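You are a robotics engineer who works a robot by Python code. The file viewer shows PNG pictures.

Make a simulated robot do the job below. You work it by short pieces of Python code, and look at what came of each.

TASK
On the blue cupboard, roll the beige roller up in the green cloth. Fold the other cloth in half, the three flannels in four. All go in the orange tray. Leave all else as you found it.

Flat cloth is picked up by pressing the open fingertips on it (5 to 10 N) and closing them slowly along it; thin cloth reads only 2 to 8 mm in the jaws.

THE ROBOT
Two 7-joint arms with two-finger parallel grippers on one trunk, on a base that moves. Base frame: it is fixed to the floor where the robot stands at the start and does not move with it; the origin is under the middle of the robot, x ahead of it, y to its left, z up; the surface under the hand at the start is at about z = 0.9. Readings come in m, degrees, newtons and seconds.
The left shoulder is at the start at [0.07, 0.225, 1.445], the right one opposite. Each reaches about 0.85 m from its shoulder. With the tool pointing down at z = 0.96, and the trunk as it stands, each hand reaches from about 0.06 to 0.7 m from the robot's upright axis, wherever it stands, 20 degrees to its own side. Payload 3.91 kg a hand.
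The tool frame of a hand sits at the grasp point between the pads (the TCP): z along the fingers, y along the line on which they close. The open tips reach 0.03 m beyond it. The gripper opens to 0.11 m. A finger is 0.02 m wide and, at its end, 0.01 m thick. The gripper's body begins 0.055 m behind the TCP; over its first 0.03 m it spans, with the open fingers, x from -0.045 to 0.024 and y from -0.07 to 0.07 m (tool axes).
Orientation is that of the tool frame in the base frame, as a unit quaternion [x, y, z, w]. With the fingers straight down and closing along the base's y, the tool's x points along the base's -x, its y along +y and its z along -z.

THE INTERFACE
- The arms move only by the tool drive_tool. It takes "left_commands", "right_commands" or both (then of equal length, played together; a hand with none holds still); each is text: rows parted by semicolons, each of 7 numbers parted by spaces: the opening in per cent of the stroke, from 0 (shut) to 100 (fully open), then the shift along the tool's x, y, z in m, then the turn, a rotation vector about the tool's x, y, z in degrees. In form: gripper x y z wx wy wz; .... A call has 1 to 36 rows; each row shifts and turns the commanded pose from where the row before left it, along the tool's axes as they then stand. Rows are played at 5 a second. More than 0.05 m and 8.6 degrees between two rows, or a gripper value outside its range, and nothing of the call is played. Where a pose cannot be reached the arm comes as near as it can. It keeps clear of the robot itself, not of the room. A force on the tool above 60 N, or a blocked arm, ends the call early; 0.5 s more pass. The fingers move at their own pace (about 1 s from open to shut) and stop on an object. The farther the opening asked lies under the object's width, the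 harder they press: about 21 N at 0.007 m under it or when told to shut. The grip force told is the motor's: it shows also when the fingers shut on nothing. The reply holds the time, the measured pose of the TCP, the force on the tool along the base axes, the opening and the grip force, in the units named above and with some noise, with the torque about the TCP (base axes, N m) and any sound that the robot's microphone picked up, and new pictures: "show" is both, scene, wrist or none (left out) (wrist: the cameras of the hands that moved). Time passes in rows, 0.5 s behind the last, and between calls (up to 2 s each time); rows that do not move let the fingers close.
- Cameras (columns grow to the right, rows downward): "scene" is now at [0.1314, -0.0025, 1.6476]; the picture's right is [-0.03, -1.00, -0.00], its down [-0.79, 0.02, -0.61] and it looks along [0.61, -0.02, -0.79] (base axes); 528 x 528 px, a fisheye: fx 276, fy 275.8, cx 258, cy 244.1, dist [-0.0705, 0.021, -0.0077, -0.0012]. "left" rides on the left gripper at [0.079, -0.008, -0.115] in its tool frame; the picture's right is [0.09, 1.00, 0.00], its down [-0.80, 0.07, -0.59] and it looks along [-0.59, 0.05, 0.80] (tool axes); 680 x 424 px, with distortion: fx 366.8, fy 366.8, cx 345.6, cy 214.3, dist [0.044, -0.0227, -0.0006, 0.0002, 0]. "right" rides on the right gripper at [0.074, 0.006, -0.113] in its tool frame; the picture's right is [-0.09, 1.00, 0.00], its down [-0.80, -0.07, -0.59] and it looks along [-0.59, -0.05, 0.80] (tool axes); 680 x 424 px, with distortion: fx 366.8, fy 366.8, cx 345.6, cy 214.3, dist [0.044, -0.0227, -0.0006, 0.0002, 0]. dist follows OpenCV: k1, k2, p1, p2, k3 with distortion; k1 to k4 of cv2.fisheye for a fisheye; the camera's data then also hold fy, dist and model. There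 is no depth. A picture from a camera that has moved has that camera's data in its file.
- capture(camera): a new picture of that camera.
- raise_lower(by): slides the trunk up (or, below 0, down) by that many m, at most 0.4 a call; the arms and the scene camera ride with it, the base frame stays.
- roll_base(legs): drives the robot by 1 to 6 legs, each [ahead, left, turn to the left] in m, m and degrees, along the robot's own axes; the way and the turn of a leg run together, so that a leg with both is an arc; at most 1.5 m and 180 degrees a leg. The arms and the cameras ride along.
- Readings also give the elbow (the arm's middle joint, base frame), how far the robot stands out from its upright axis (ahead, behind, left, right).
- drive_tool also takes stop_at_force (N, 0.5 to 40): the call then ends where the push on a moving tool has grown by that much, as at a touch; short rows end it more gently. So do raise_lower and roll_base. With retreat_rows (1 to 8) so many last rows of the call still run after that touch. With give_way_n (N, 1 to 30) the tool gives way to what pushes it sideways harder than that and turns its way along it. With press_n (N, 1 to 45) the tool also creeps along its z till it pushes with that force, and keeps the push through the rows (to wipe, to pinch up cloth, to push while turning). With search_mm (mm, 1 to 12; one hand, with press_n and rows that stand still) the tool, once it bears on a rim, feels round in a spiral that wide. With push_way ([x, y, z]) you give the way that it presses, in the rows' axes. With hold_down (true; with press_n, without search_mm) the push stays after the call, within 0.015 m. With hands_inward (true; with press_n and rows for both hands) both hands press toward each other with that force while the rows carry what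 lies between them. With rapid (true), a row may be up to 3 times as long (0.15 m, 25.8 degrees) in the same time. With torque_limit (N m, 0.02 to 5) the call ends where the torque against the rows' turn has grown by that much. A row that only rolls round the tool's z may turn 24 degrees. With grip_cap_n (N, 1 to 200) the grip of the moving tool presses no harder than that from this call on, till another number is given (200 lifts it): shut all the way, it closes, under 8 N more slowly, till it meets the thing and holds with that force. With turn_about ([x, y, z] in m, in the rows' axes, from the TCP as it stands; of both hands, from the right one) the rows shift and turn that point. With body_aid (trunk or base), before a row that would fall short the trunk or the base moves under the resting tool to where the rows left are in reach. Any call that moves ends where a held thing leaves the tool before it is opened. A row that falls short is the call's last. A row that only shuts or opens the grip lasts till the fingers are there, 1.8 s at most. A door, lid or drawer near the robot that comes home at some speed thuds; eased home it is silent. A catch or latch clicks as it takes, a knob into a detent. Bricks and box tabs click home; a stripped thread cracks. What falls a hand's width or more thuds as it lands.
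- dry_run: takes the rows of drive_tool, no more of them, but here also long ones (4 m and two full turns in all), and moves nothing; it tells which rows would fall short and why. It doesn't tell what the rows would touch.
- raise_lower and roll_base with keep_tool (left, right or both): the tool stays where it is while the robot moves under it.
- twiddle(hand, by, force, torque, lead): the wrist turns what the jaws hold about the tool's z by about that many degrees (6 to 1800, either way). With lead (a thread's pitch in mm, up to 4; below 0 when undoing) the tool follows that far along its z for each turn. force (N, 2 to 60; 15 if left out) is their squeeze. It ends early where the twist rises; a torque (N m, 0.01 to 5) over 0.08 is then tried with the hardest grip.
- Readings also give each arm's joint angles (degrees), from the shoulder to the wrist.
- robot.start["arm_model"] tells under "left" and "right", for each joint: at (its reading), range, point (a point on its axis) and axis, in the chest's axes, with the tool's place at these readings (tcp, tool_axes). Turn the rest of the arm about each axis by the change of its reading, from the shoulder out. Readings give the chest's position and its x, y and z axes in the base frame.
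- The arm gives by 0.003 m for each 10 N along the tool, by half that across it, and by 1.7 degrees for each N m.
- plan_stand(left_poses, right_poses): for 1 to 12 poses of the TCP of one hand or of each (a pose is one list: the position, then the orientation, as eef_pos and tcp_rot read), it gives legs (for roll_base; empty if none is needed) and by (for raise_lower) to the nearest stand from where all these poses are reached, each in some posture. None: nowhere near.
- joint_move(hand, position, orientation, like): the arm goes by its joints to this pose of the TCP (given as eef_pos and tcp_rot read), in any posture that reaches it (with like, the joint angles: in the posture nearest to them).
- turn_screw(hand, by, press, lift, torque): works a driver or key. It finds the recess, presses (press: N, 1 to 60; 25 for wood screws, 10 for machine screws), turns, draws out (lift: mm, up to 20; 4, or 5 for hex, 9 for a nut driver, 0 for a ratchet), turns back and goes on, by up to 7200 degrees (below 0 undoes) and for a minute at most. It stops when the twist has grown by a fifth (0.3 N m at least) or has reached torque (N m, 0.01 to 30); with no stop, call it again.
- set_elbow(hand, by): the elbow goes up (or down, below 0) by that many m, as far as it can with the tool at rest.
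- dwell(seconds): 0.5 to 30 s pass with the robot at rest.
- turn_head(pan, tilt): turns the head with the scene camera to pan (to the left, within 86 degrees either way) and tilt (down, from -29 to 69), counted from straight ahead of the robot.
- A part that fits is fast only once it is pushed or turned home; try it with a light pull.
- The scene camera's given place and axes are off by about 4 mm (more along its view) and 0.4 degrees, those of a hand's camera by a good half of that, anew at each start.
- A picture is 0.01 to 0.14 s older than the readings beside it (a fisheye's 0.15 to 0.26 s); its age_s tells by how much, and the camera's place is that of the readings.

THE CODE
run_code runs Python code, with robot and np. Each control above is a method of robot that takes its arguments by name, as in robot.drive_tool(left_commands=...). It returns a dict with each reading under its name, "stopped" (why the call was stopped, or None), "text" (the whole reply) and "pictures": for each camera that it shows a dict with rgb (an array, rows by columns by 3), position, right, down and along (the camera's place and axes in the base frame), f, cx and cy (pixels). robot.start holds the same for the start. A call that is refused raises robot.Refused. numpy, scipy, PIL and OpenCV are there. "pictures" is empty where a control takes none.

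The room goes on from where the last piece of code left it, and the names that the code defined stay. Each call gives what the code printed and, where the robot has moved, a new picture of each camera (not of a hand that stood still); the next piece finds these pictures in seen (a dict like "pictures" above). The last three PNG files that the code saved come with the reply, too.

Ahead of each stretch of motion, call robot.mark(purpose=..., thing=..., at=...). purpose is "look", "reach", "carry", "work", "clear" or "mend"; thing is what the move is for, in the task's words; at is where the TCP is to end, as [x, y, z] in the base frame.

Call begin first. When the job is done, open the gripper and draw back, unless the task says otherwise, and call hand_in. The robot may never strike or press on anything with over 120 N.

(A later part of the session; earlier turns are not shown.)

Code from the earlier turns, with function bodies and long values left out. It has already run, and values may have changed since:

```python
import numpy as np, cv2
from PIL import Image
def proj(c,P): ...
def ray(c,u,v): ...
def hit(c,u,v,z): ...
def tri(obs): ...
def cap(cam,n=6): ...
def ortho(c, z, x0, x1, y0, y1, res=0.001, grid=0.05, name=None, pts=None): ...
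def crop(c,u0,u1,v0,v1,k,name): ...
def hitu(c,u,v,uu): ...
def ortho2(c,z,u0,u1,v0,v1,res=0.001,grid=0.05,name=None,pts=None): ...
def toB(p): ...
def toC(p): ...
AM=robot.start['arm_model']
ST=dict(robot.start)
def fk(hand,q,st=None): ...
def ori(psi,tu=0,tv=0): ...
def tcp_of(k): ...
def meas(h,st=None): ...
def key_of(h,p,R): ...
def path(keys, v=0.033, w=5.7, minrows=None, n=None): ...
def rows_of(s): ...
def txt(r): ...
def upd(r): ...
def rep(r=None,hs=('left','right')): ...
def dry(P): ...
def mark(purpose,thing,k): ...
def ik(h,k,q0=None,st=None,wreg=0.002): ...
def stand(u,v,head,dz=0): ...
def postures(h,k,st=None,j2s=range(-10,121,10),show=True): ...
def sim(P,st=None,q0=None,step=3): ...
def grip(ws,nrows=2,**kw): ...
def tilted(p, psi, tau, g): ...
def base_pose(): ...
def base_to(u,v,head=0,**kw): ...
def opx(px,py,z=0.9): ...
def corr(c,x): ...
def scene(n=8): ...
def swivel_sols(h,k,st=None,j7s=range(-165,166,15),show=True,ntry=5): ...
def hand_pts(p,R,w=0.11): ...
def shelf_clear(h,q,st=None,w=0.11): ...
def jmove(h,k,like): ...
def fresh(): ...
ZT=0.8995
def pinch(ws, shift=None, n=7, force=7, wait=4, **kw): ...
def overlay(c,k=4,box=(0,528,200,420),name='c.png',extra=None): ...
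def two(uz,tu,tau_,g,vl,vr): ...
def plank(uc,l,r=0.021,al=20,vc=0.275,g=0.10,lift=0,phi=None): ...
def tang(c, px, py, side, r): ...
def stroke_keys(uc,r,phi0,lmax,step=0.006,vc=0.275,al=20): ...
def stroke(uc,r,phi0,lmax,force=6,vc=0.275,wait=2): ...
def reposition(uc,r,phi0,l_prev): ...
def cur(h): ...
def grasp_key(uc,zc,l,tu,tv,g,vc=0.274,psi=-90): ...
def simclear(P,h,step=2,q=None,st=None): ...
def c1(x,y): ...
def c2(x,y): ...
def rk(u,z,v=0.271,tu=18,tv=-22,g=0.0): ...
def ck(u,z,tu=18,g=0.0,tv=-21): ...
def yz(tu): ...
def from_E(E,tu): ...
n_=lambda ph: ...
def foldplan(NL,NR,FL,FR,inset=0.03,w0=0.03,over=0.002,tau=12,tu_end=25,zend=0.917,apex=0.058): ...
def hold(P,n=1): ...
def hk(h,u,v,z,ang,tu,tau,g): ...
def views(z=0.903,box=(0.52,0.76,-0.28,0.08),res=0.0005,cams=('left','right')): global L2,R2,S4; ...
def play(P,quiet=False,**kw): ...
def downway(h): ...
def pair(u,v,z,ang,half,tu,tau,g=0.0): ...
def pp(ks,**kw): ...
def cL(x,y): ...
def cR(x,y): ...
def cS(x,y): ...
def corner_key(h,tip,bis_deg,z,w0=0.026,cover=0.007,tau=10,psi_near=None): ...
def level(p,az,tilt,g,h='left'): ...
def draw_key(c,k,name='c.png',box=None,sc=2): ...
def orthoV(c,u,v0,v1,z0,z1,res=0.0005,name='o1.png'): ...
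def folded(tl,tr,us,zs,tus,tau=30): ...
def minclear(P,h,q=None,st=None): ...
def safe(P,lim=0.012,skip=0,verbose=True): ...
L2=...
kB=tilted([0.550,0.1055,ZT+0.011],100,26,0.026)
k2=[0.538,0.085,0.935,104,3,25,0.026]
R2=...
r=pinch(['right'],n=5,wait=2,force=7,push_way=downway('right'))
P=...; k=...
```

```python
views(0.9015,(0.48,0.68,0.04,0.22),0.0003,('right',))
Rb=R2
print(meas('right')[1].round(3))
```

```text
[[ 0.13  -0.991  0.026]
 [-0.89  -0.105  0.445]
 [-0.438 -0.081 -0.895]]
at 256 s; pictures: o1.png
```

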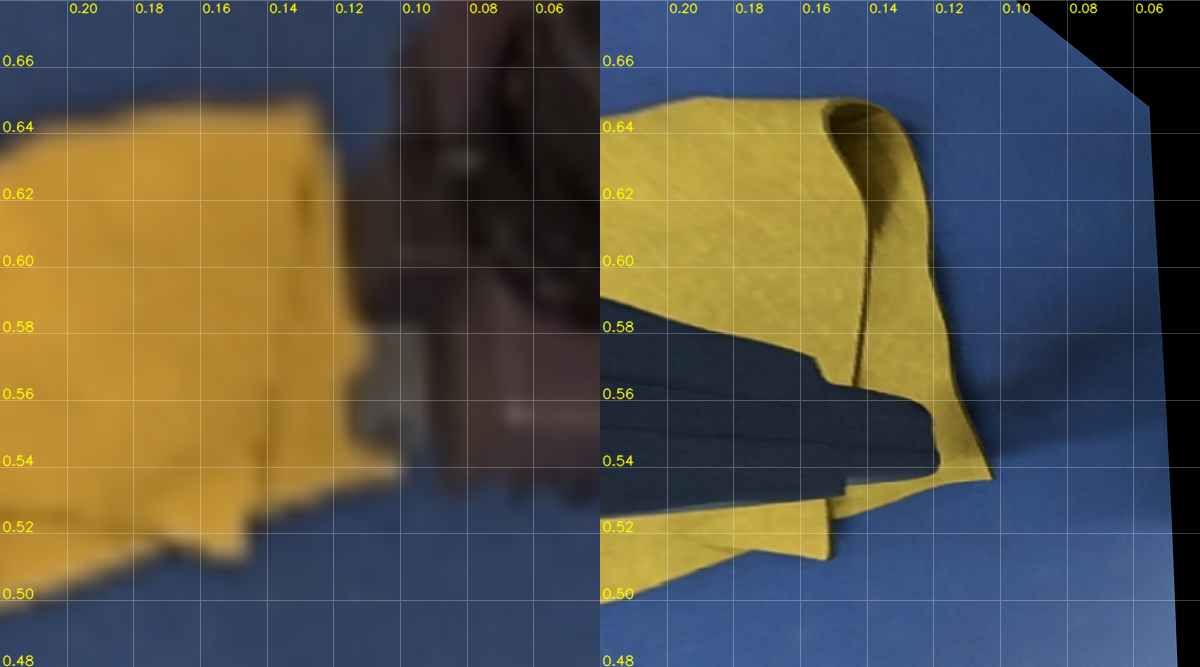

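```python
kB=tilted([0.560,0.1265,ZT+0.009],100,26,0.028)
k2=[0.553,0.118,0.918,99,-2,26,0.028]
P=path({'right':[k2,kB]},v=[0.015,0.012],minrows=[3,1.5])
if safe(P):
    mark('mend','yellow flannel',kB)
    play(P)
    views(0.9015,(0.48,0.68,0.04,0.22),0.0003,('right',))
    draw_key(R2,cur('right'),'o2.png',(180,460,20,260),4)
```

```text
right min clearance 0.023 at 8/11 ikerr 0.00 qend [  66.    1. -108.   47.  -45.   15.   39.]
5 rows: every row is in reach
right tip [ 0.5594  0.1262  0.9093 99.9896 -4.4118 25.4333] w 0.0282 gf 0.0 F [ 2.3 -1.  -5.4] q [66.2, 2.1, -106.8, 48.8, -45.0, 13.2, 39.4] elb [ 0.395 -0.177  1.319]
t 257.8 stopped: None
  > right joints allow a turn about the tool's z of: [200.0, -250.0]
  > stops so far: 2, the hardest at 84 N
at 258 s; pictures: scene, right, o1.png, o2.png
```

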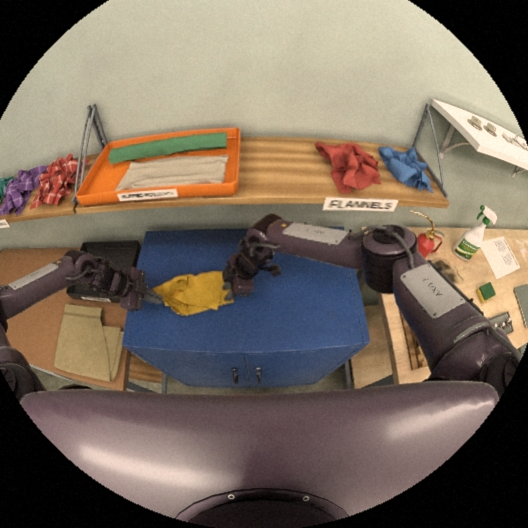

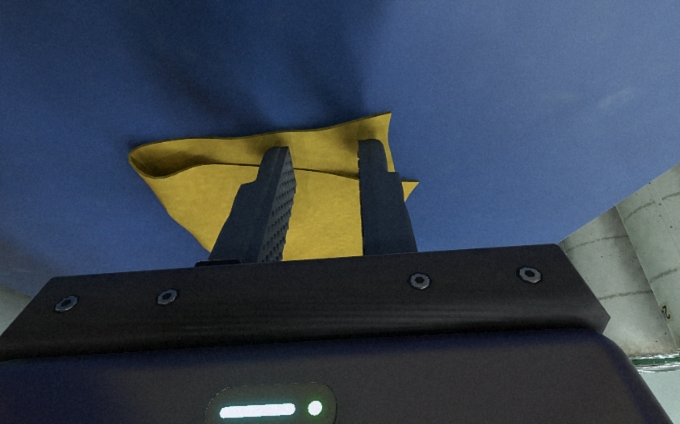

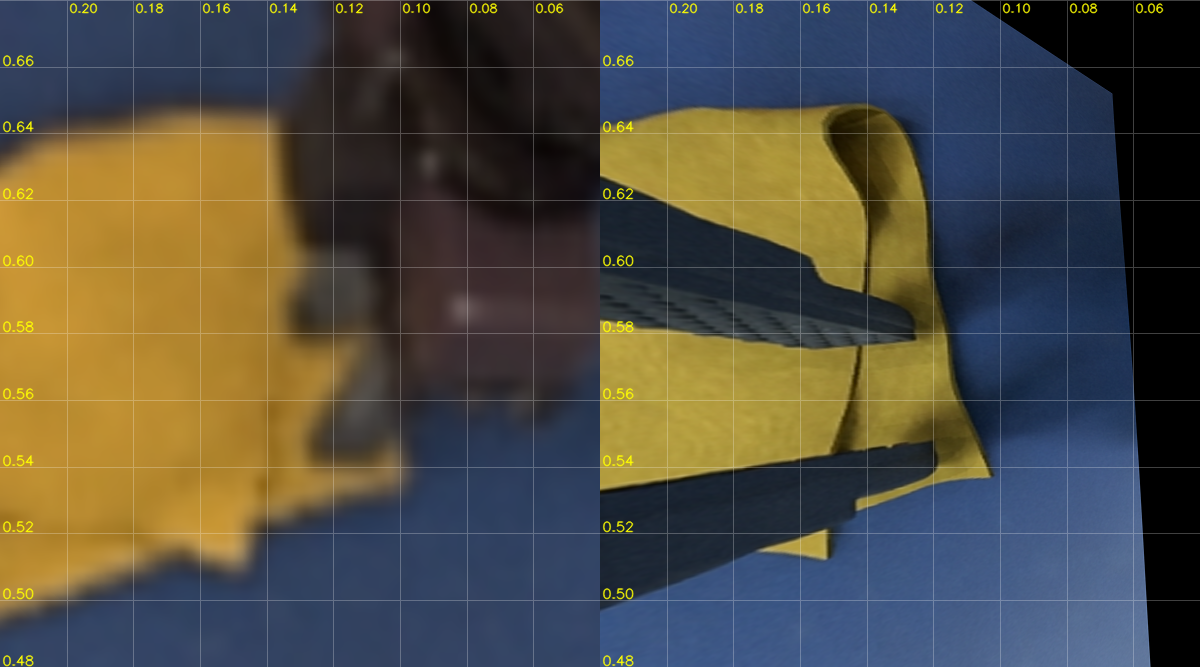

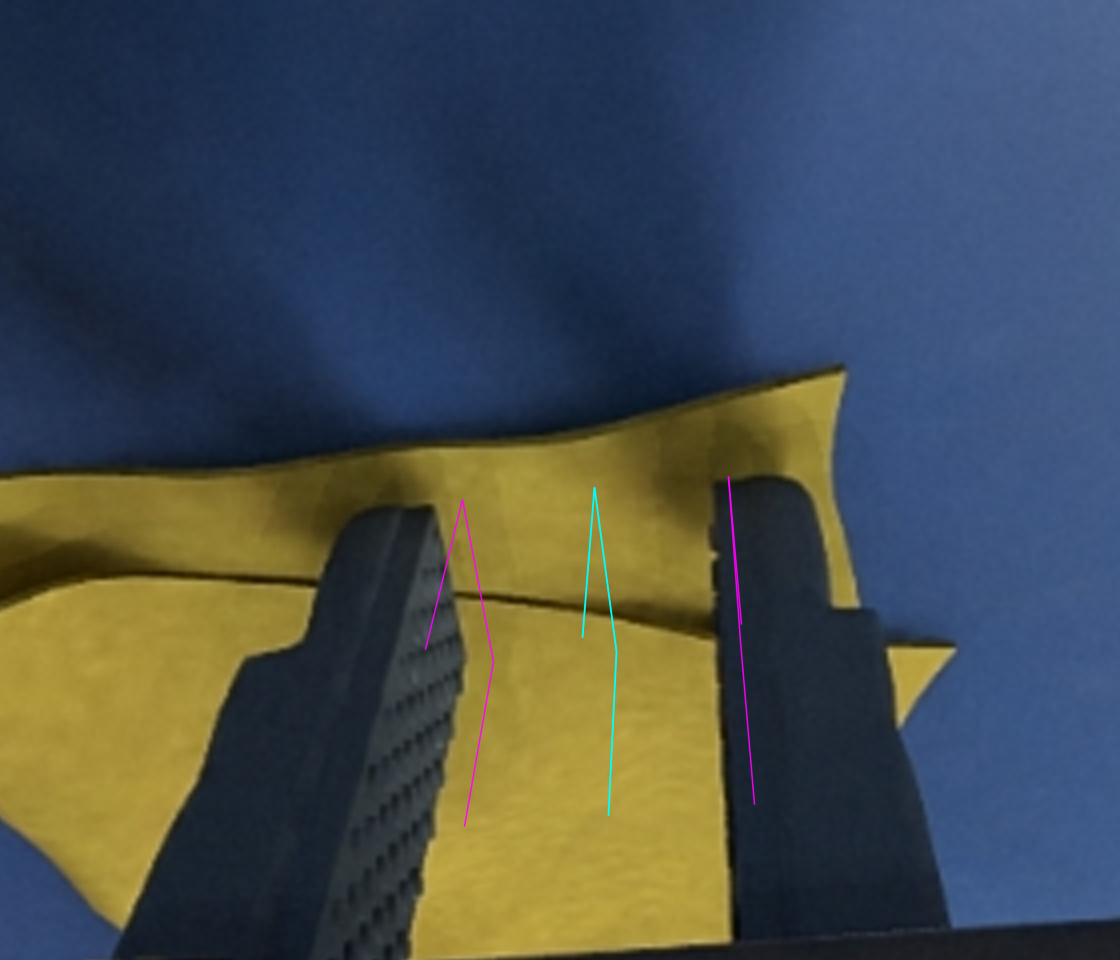

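```python
mark('work','yellow flannel',cur('right'))
r=pinch(['right'],shift={'right':[0,0.001]},n=5,wait=2,force=7,push_way=downway('right'))
R2=cap('right',3); crop(R2,180,460,20,260,4,'o2.png');
```

```text
right tip [  0.5611   0.128    0.9056 100.2491  -4.069   25.8385] w 0.0024 gf 20.4 F [ 1.  -5.9  8.9] q [65.6, 0.9, -107.1, 46.4, -44.4, 14.0, 38.4] elb [ 0.393 -0.171  1.316]
t 260.1 stopped: None
  > right joints allow a turn about the tool's z of: [200.0, -240.0]
  > stops so far: 2, the hardest at 84 N
at 260 s; pictures: scene, right, o2.png
```

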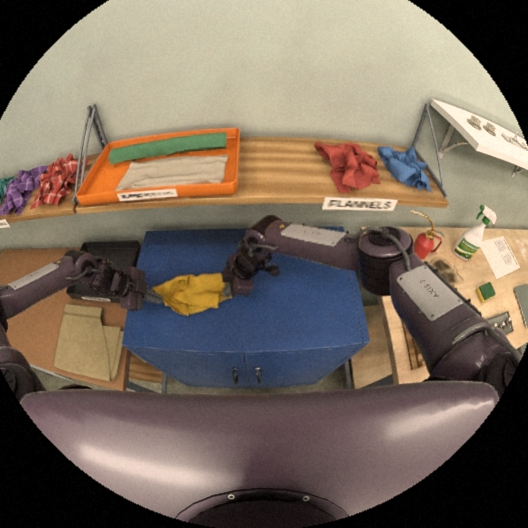

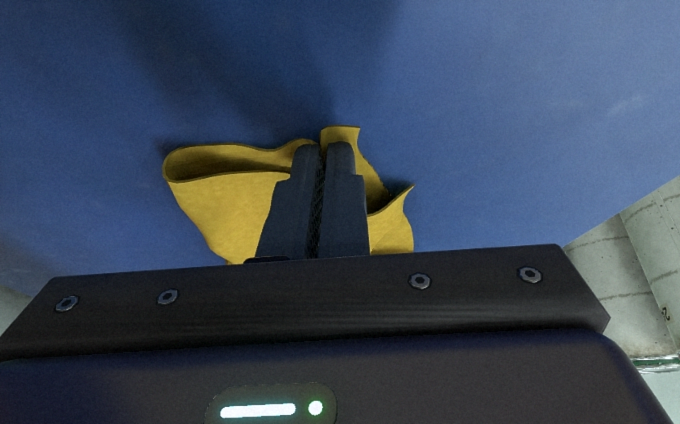

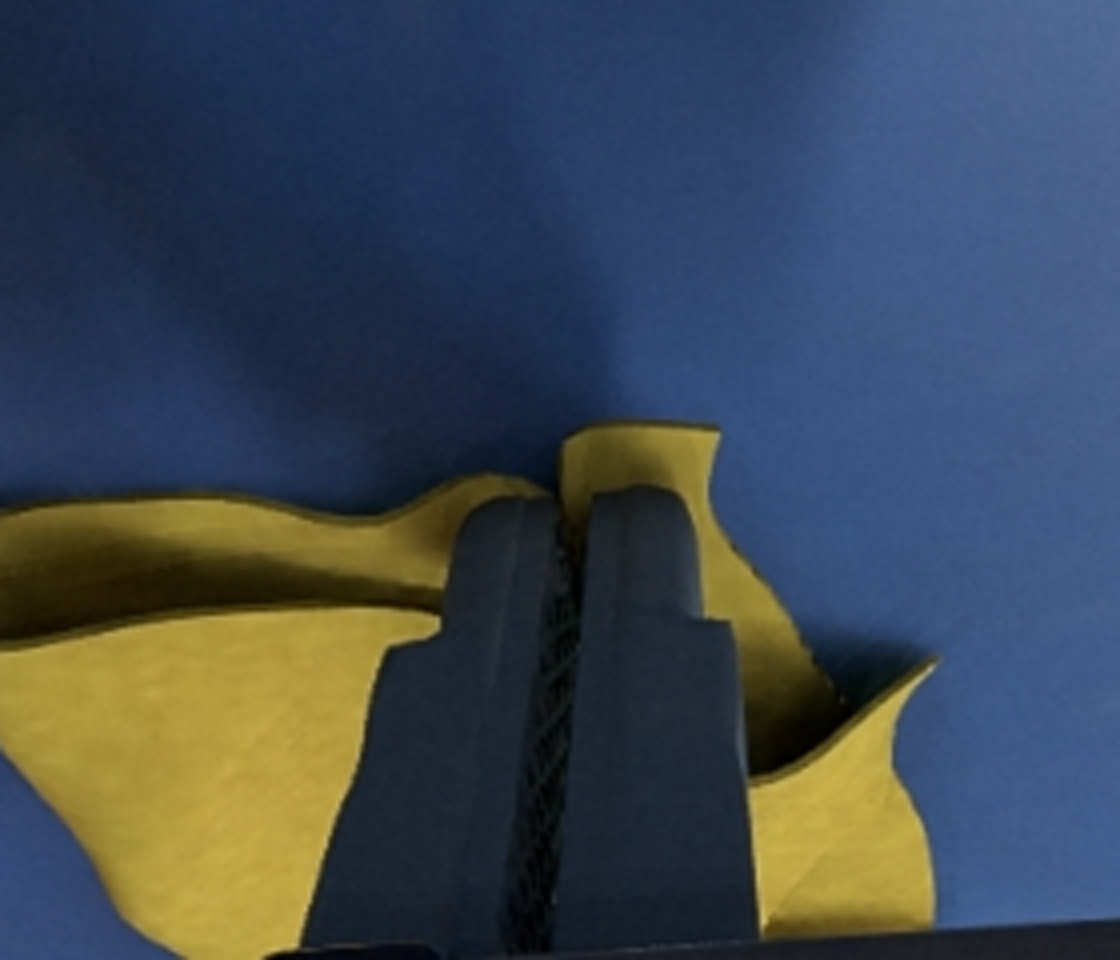

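```python
k=cur('right'); kl=cur('left')
ks=[([kl[0]-0.003,kl[1]+0.006,0.948,-90,9,-30,0],[k[0]-0.008,k[1]-0.004,0.925,97,3,27,0]),
    pair(0.495,0.225,0.99,0,0.108,14,30),
    pair(0.46,0.235,1.10,0,0.110,15,30),
    pair(0.44,0.245,1.19,0,0.110,14,30)]
P=pp(ks,v=[0.012,0.025,0.03,0.03])
if safe(P):
    mark('work','yellow flannel',ks[-1][1]); play(P)
S4=scene(); crop(S4,70,310,170,400,4,'o1.png');
```

```text
left min clearance 0.083 at 0/27 ikerr 0.00 qend [ 73. 101. -76. 123. -60.  23.  28.]
right min clearance 0.029 at 3/27 ikerr 0.00 qend [ 84.  26. -86. 121. -64. -19.  89.]
13 rows: every row is in reach
left tip [  0.4407   0.3539   1.1901 -90.093   14.1354 -30.3906] w 0.0019 gf 21.0 F [-0.2 -4.2  0.1] q [74.0, 101.7, -76.7, 123.7, -60.0, 23.1, 28.0] elb [0.083 0.562 1.461]
right tip [ 0.4396  0.1364  1.1893 89.8057 13.7575 29.5122] w 0.0022 gf 20.7 F [ 1.5 -0.  -4.8] q [83.5, 24.9, -84.4, 121.0, -66.1, -19.4, 90.2] elb [ 0.401 -0.294  1.415]
t 263.3 stopped: None
  > left joints allow a turn about the tool's z of: [200.0, -140.0]
  > right joints allow a turn about the tool's z of: [90.0, -290.0]
  > stops so far: 2, the hardest at 84 N
at 264 s; pictures: scene, right, left, o1.png
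```

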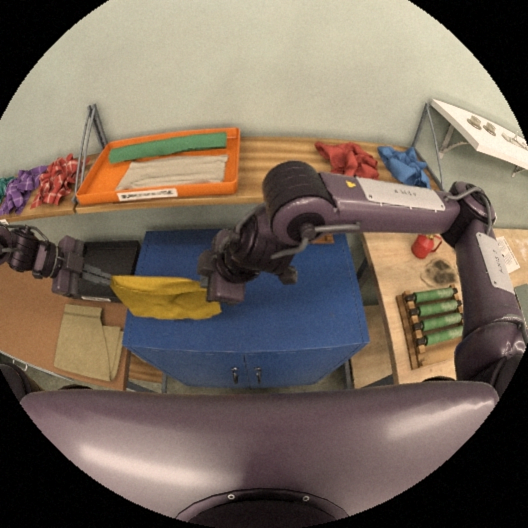

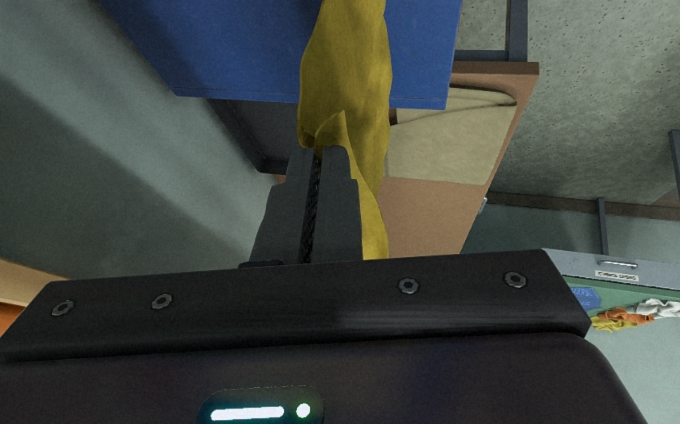

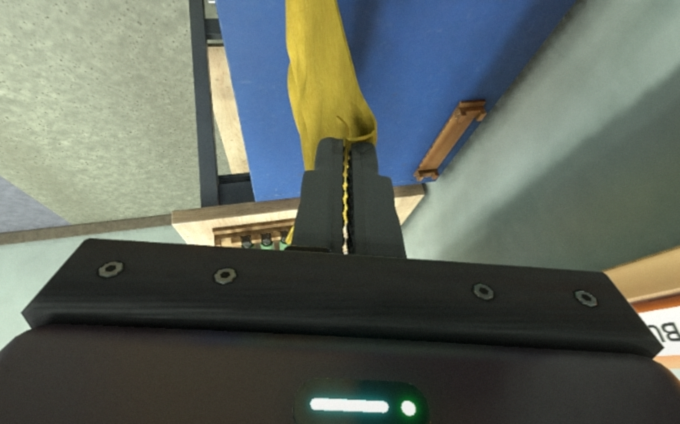

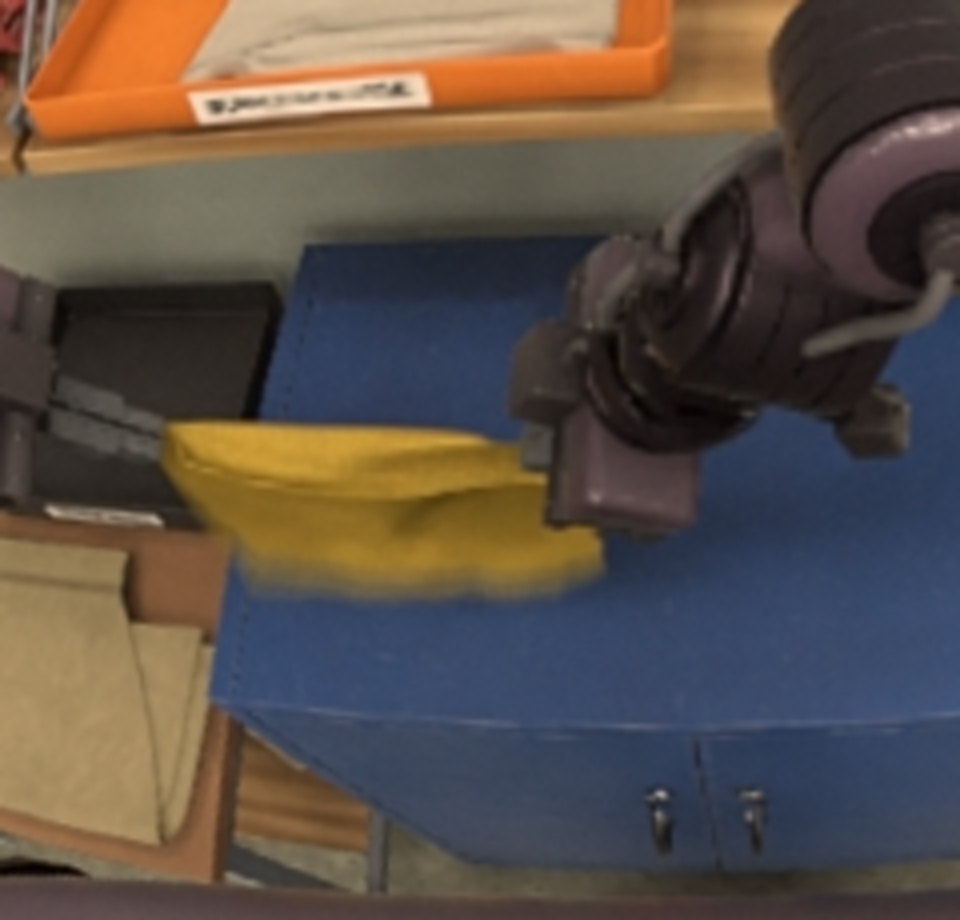

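```python
def shifted(dv,du=0,dz=0):
    st=dict(ST); st['chest position']=list(np.array(ST['chest position'])+toB(np.array([du,dv,dz]))); return st
print(np.round(base_pose(),3))
for dv in (0.07,0.10,0.13):
    st=shifted(dv); print('dv',dv)
    vc=0.345
    ql=qr=None
    for u,z,tu in [(0.425,1.16,12),(0.50,1.068,21),(0.605,0.975,31),(0.54,0.95,28),(0.48,0.912,22)]:
        kl,kr=pair(u,vc,z,0,0.11,tu,30)
        ql,el=ik('left',kl,ql,st); qr,er=ik('right',kr,qr,st)
        print(' ',u,z,ql.round(0),round(el,2),round(shelf_clear('left',ql,st,0),3),qr.round(0),round(er,2),round(shelf_clear('right',qr,st,0),3))
    for k in [level([0.50,0.50,0.93],-70,55,0.06),level([0.515,0.455,0.90],-70,70,0.06),[0.515,0.40,0.98,-165,22,-45,0],[0.515,0.32,0.99,-175,22,-15,0],[0.515,0.24,0.92,-180,20,15,0]]:
        ql,el=ik('left',k,ql,st); print('  L',np.round(k,2),ql.round(0),round(el,2),round(shelf_clear('left',ql,st,0),3),fk('left',ql,st)[2][[3,4]].round(2).tolist())
print(AM['left']['range'])
```

```text
[ 0.053  0.043 -0.1  ]
dv 0.07
  0.425 1.16 [ 71. 102. -80. 119. -59.  24.  21.] 0.0 0.114 [ 80.  20. -88. 117. -63. -22.  88.] 0.0 0.114
  0.5 1.068 [ 62.  90. -88. 105. -36.  17.  17.] 0.0 0.079 [  75.   20. -101.  103.  -40.  -30.   67.] 0.0 0.079
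  0.605 0.975 [ 53.  68. -90.  79. -18.  18.  12.] 0.0 0.082 [  69.   11. -112.   76.  -15.  -25.   50.] 0.0 0.065
  0.54 0.95 [ 48.  74. -92.  86. -14.  17.  12.] 0.0 0.135 [  66.   13. -114.   84.  -13.  -30.   50.] 0.0 0.116
  0.48 0.912 [ 45.  74. -95.  87. -13.  17.  11.] 0.0 0.185 [  62.   13. -116.   85.  -13.  -30.   51.] 0.0 0.159
  L [   0.5     0.5     0.93 -160.     18.81  -51.68    0.06] [  52.   63. -113.   56.    9.   59.  -40.] 0.0 0.181 [[0.24, 0.6, 1.34], [0.39, 0.66, 1.11]]
  L [   0.52    0.46    0.9  -160.     23.94  -65.78    0.06] [ 32.  44. -87.  28.   9.  78. -43.] 0.0 0.241 [[0.25, 0.53, 1.25], [0.4, 0.63, 1.03]]
  L [   0.52    0.4     0.98 -165.     22.    -45.      0.  ] [ 47.  74. -89.  88. -17.  30. -59.] 0.0 0.121 [[0.2, 0.62, 1.37], [0.4, 0.57, 1.18]]
  L [   0.52    0.32    0.99 -175.     22.    -15.      0.  ] [ 57.  66. -91. 110. -36. -22. -57.] 0.0 0.075 [[0.24, 0.6, 1.37], [0.42, 0.42, 1.25]]
  L [   0.52    0.24    0.92 -180.     20.     15.      0.  ] [ 56.  24. -94.  85. -71. -54. -31.] 0.0 0.083 [[0.36, 0.44, 1.29], [0.47, 0.2, 1.18]]
dv 0.1
  0.425 1.16 [ 71. 101. -80. 123. -58.  21.  26.] 0.0 0.114 [ 80.  26. -87. 121. -62. -21.  86.] 0.0 0.114
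  0.5 1.068 [ 62.  88. -89. 109. -36.  13.  20.] 0.0 0.079 [ 73.  26. -99. 107. -39. -30.  63.] 0.0 0.079
  0.605 0.975 [ 53.  67. -90.  82. -17.  14.  14.] 0.0 0.082 [  68.   17. -110.   80.  -15.  -24.   46.] 0.0 0.067
  0.54 0.95 [ 49.  72. -93.  90. -13.  12.  13.] 0.0 0.135 [  64.   19. -113.   87.  -12.  -29.   46.] 0.0 0.119
  0.48 0.912 [ 45.  73. -96.  91. -13.  13.  12.] 0.0 0.185 [  60.   19. -115.   89.  -12.  -29.   46.] 0.0 0.164
  L [   0.5     0.5     0.93 -160.     18.81  -51.68    0.06] [  54.   64. -114.   63.    6.   54.  -41.] 0.0 0.181 [[0.23, 0.63, 1.35], [0.39, 0.67, 1.11]]
  L [   0.52    0.46    0.9  -160.     23.94  -65.78    0.06] [ 33.  48. -89.  39.  11.  71. -42.] 0.0 0.243 [[0.24, 0.57, 1.26], [0.39, 0.64, 1.03]]
  L [   0.52    0.4     0.98 -165.     22.    -45.      0.  ] [ 48.  73. -91.  91. -15.  26. -57.] 0.0 0.121 [[0.2, 0.65, 1.37], [0.4, 0.57, 1.18]]
  L [   0.52    0.32    0.99 -175.     22.    -15.      0.  ] [ 59.  62. -93. 111. -37. -25. -53.] 0.0 0.075 [[0.26, 0.62, 1.36], [0.43, 0.42, 1.25]]
  L [   0.52    0.24    0.92 -180.     20.     15.      0.  ] [ 58.  18. -96.  82. -73. -52. -27.] 0.0 0.081 [[0.37, 0.44, 1.29], [0.47, 0.2, 1.19]]
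dv 0.13
  0.425 1.16 [ 72.  99. -80. 127. -56.  18.  31.] 0.0 0.114 [ 79.  33. -87. 125. -62. -20.  84.] 0.0 0.114
  0.5 1.068 [ 62.  86. -88. 112. -35.   9.  23.] 0.0 0.079 [ 72.  32. -98. 110. -39. -29.  60.] 0.0 0.079
  0.605 0.975 [ 53.  65. -90.  85. -17.  10.  15.] 0.0 0.082 [  66.   23. -108.   83.  -14.  -24.   41.] 0.0 0.071
  0.54 0.95 [ 49.  71. -93.  92. -13.   8.  15.] 0.0 0.135 [  63.   25. -110.   91.  -11.  -29.   41.] 0.0 0.123
  0.48 0.912 [ 45.  72. -96.  93. -13.   8.  14.] 0.0 0.185 [  59.   25. -113.   92.  -11.  -28.   42.] 0.0 0.168
  L [   0.5     0.5     0.93 -160.     18.81  -51.68    0.06] [  54.   65. -113.   68.    4.   49.  -43.] 0.0 0.181 [[0.23, 0.66, 1.35], [0.39, 0.67, 1.12]]
  L [   0.52    0.46    0.9  -160.     23.94  -65.78    0.06] [ 33.  49. -91.  46.  12.  65. -41.] 0.0 0.243 [[0.24, 0.61, 1.27], [0.39, 0.65, 1.03]]
  L [   0.52    0.4     0.98 -165.     22.    -45.      0.  ] [ 49.  71. -93.  94. -14.  21. -55.] 0.0 0.121 [[0.21, 0.67, 1.37], [0.4, 0.58, 1.18]]
  L [   0.52    0.32    0.99 -175.     22.    -15.      0.  ] [ 61.  57. -95. 110. -38. -28. -49.] 0.0 0.075 [[0.28, 0.64, 1.36], [0.43, 0.42, 1.25]]
  L [   0.52    0.24    0.92 -180.     20.     15.      0.  ] [ 59.  12. -98.  77. -75. -51. -24.] 0.0 0.08 [[0.38, 0.44, 1.29], [0.47, 0.19, 1.19]]
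[[-66.0, 170.0], [-23.0, 147.0], [-147.0, 147.0], [2.0, 144.0], [-84.0, 84.0], [-115.0, 115.0], [-172.0, 172.0]]
at 264 s; pictures: none, as the robot has not moved
```

```python
vc=0.349
mark('carry','yellow flannel',pair(0.44,vc,1.19,0,0.11,14,30)[1])
base_to(0.053,0.146,0)
ks=[pair(u,vc,z,0,0.111,tu,30) for u,z,tu in [(0.425,1.158,12),(0.44,1.118,14),(0.50,1.068,21),(0.562,1.012,27),(0.602,0.975,31)]]
P=pp(ks,v=0.02)
if safe(P):
    mark('work','yellow flannel',ks[-1][1]); play(P)
views(0.9015,(0.40,0.70,0.16,0.54),0.0006,('left','right'))
```

```text
base [0.053 0.144 0.3  ] [0.42, 0.26, 0.59, 0.39]
left tip [  0.4397   0.4629   1.189  -89.7554  14.134  -30.418 ] w 0.0019 gf 20.5 F [-0.2 -4.   1. ] q [74.0, 101.7, -76.7, 123.7, -60.0, 23.0, 28.1] elb [0.081 0.668 1.461]
right tip [ 0.4396  0.2455  1.1886 89.9742 13.7902 29.4443] w 0.0022 gf 21.0 F [ 2.2  1.9 -5.6] q [83.5, 24.9, -84.5, 121.0, -65.9, -19.5, 90.0] elb [ 0.402 -0.187  1.415]
t 266.2 stopped: None
  > stops so far: 2, the hardest at 84 N
left min clearance 0.073 at 19/31 ikerr 0.00 qend [ 55.  67. -93.  83. -16.  13.  15.]
right min clearance 0.068 at 26/31 ikerr 0.00 qend [  65.   19. -106.   81.  -15.  -25.   42.]
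15 rows: every row is in reach
left tip [  0.6016   0.4561   0.9752 -90.2182  30.5527 -30.3295] w 0.0019 gf 21.5 F [-1.4 -3.1  0.9] q [56.1, 68.0, -94.1, 84.6, -15.9, 13.4, 15.1] elb [0.229 0.641 1.37 ]
right tip [ 0.6008  0.2383  0.9752 90.0484 30.7443 30.2701] w 0.0022 gf 20.8 F [ 0.9  0.6 -4.8] q [64.4, 19.6, -105.3, 82.6, -15.7, -26.5, 41.5] elb [ 0.382 -0.162  1.315]
t 270.7 stopped: None
  > left joints allow a turn about the tool's z of: [200.0, -170.0]
  > right joints allow a turn about the tool's z of: [220.0, -250.0]
  > stops so far: 2, the hardest at 84 N
at 271 s; pictures: scene, right, left, o1.png
```

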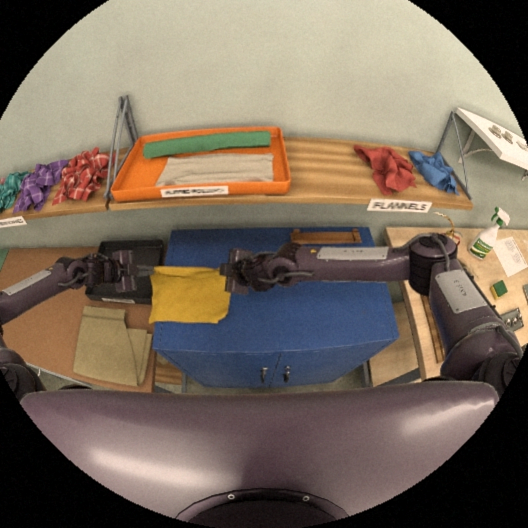

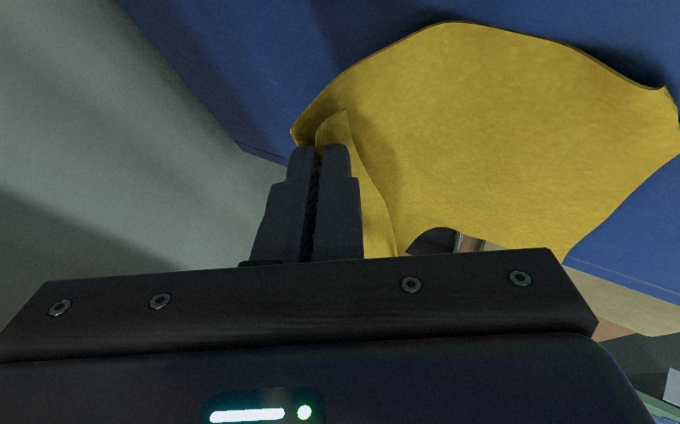

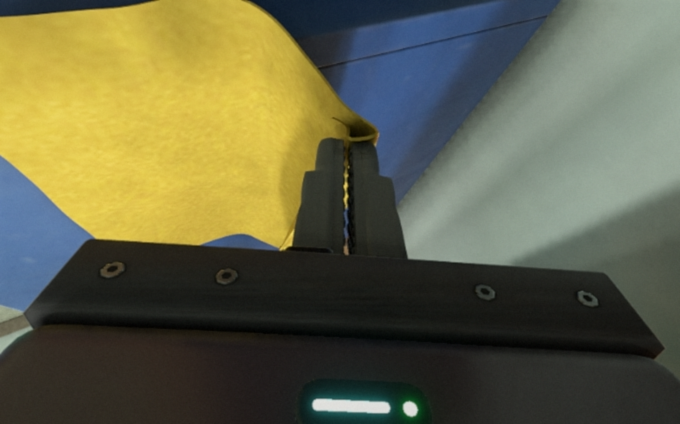

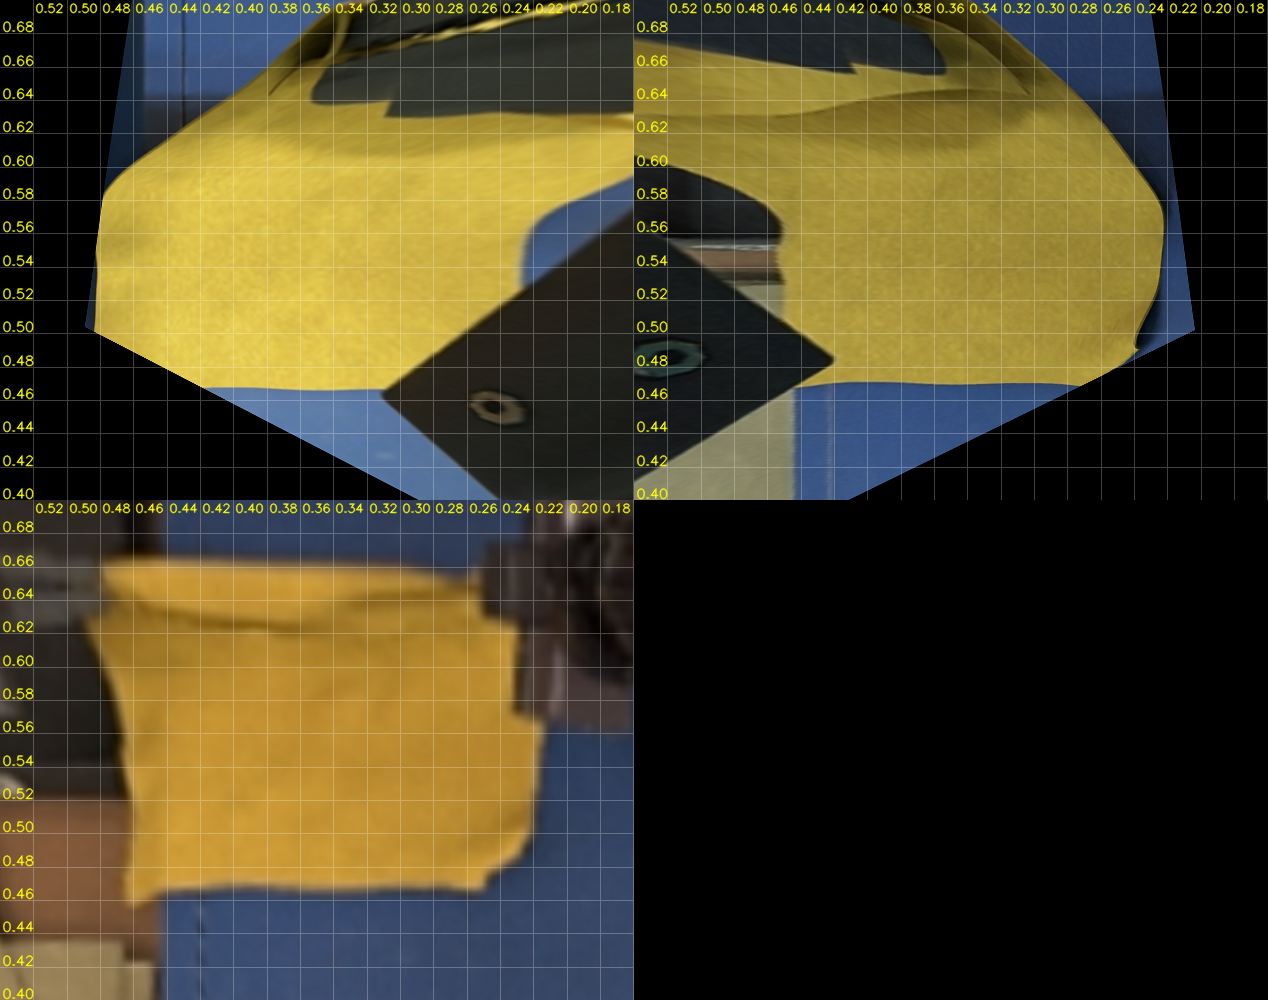

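```python
def fb(ul,ur,vl,vr,z,tu,g=0,tau=30): return hk('left',ul,vl,z,0,tu,tau,g),hk('right',ur,vr,z,0,tu,tau,g)
ks=[fb(0.575,0.576,0.458,0.237,0.975,24),fb(0.539,0.542,0.458,0.237,0.962,14),fb(0.510,0.514,0.458,0.236,0.937,4),fb(0.503,0.507,0.458,0.236,0.916,-2)]
P=pp(ks,v=[0.02,0.02,0.016,0.012])
if safe(P):
    mark('work','yellow flannel',ks[-1][1]); play(P)
views(0.903,(0.40,0.70,0.16,0.54),0.0006,('left','right'))
```

```text
left min clearance 0.062 at 14/15 ikerr 0.00 qend [  63.   57. -102.   69.  -47.   27.   15.]
right min clearance 0.054 at 8/15 ikerr 0.00 qend [  62.   14. -102.   69.  -40.    2.   50.]
7 rows: every row is in reach
left tip [  0.504    0.4576   0.9156 -90.0713  -1.5911 -30.2924] w 0.0019 gf 20.7 F [-1.2 -7.3  2.3] q [61.0, 57.6, -99.4, 70.2, -47.1, 26.3, 13.7] elb [0.275 0.613 1.356]
right tip [ 0.5074  0.2371  0.9161 89.9287 -1.6153 30.2676] w 0.0022 gf 21.0 F [ 4.2  4.  -2.7] q [61.4, 14.2, -100.9, 70.2, -40.1, 0.0, 49.8] elb [ 0.38  -0.134  1.3  ]
t 272.7 stopped: None
  > left joints allow a turn about the tool's z of: [210.0, -180.0]
  > right joints allow a turn about the tool's z of: [180.0, -260.0]
  > stops so far: 2, the hardest at 84 N
at 273 s; pictures: scene, right, left, o1.png
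```

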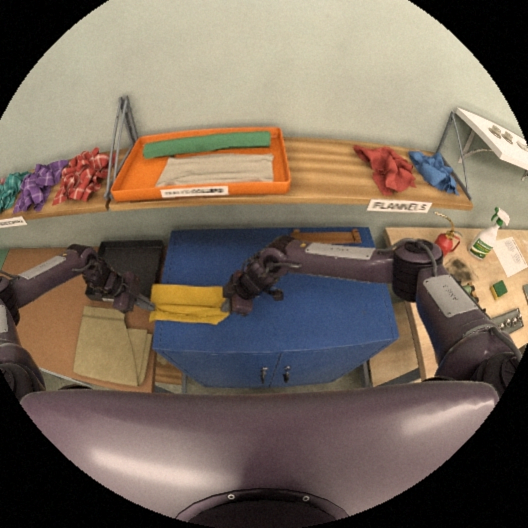

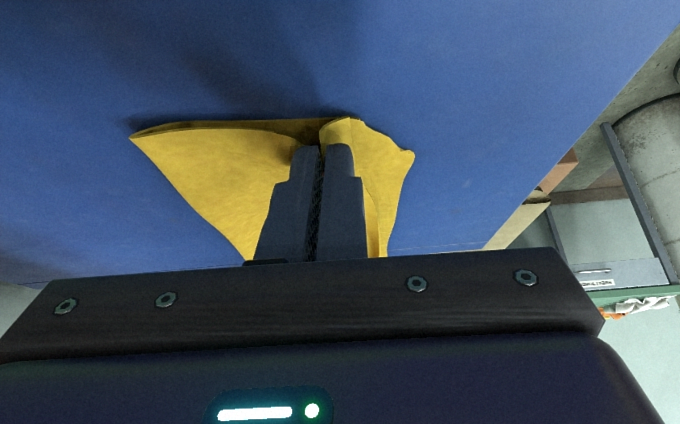

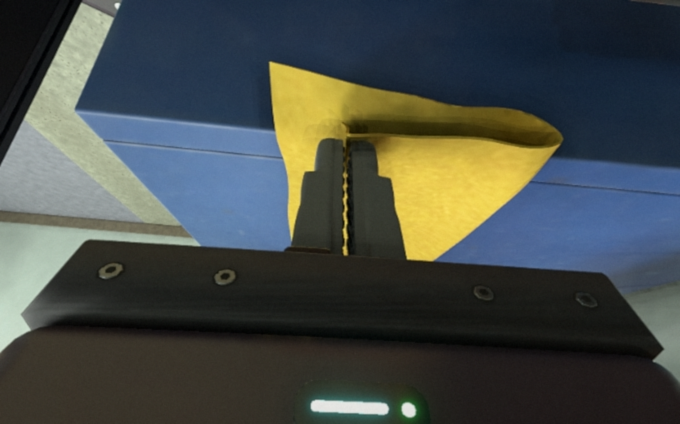

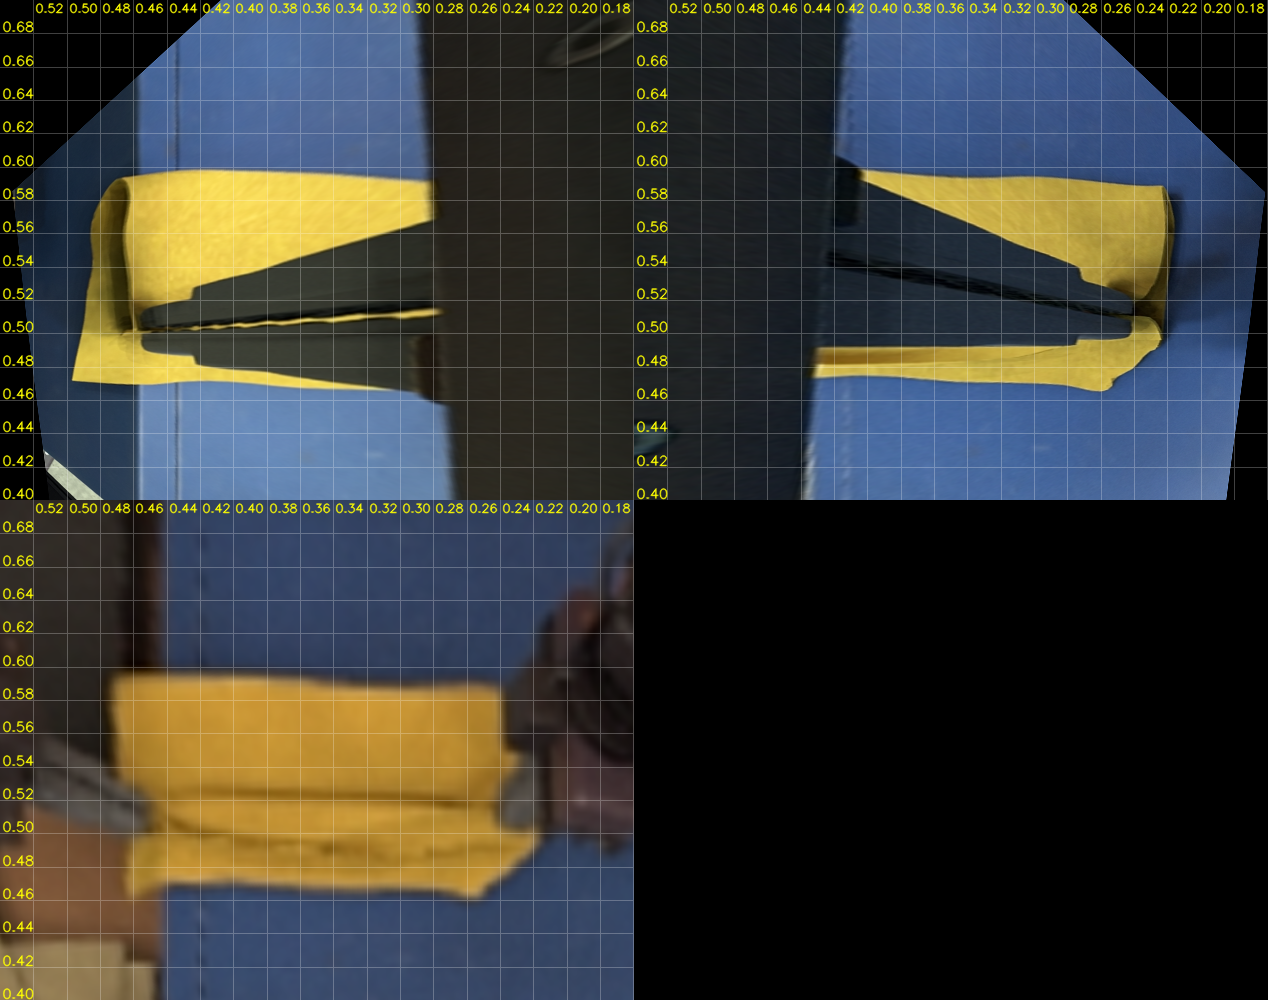

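```python
k0l,k0r=cur('left'),cur('right')
a=fb(0.500,0.504,0.458,0.236,0.917,-3,g=0.036)
b=(hk('left',0.496,0.478,0.945,0,0,32,0.04),hk('right',0.499,0.218,0.945,0,0,30,0.036))
c=([0.497,0.515,0.955,-120,10,-45,0.05],hk('right',0.48,0.12,1.00,0,8,26,0.03))
d=(level([0.512,0.525,0.915],-72,66,0.06),hk('right',0.46,0.0,1.06,0,14,20,0.03))
P=pp([a,b,c,d],v=[0.02,0.02,0.035,0.035],minrows=[4,2,2,2])
if safe(P):
    for k in P['left'][::3]: 
        p,R=tcp_of(k); print(k.round(3),hand_pts(p,R,k[6])[:,2].min().round(3))
```

```text
left min clearance 0.060 at 9/43 ikerr 0.00 qend [ 37.  49. -92.  31.   2.  78. -48.]
right min clearance 0.048 at 12/43 ikerr 0.00 qend [  75.   66. -100.  124.  -48.  -17.   49.]
21 rows: every row is in reach
[  0.504   0.458   0.916 -90.071  -1.591 -30.292   0.   ] 0.91
[  0.501   0.458   0.916 -90.012  -2.773 -30.047   0.028] 0.91
[  0.496   0.476   0.943 -90.     -0.387 -31.698   0.04 ] 0.938
[  0.496   0.499   0.952 -99.141   4.492 -37.04    0.045] 0.941
[   0.497    0.514    0.955 -117.555    9.326  -43.991    0.049] 0.934
[   0.5      0.519    0.947 -134.198   13.753  -51.04     0.054] 0.918
[   0.507    0.523    0.928 -151.532   17.935  -58.359    0.058] 0.893
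[   0.512    0.525    0.915 -162.      20.395  -62.77     0.06 ] 0.878
at 273 s; pictures: scene
```

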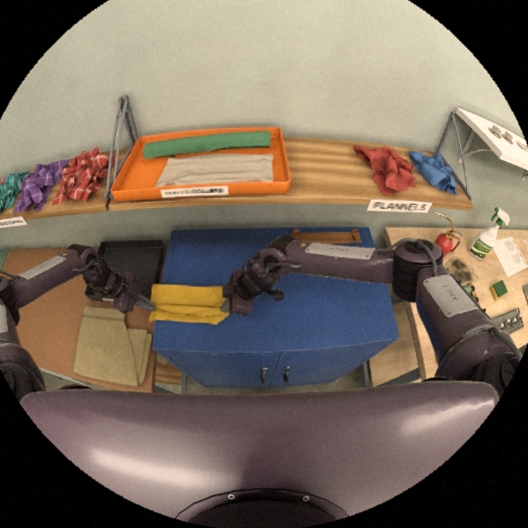

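```python
mark('clear','yellow flannel',d[0]); play(P)
views(0.903,(0.40,0.70,0.16,0.54),0.0006,('left',))
Image.fromarray(cv2.resize(L2['rgb'],None,fx=2,fy=2,interpolation=cv2.INTER_CUBIC)).save('o3.png')
```

```text
left tip [   0.5108    0.527     0.9164 -161.678    20.4471  -62.219 ] w 0.059 gf 0.0 F [-1.5  0.2 -0.9] q [37.1, 50.9, -91.6, 33.6, 1.2, 77.1, -48.8] elb [0.244 0.59  1.281]
right tip [ 0.4612 -0.0009  1.061  90.1588 13.6728 19.7822] w 0.0299 gf 0.1 F [ 1.5 -2.1 -6.4] q [75.2, 66.0, -98.9, 124.5, -49.1, -16.6, 48.9] elb [ 0.257 -0.346  1.406]
t 279.1 stopped: None
  > left joints allow a turn about the tool's z of: [160.0, -250.0]
  > right joints allow a turn about the tool's z of: [120.0, -230.0]
  > stops so far: 2, the hardest at 84 N
at 279 s; pictures: scene, right, left, o1.png, o3.png
```

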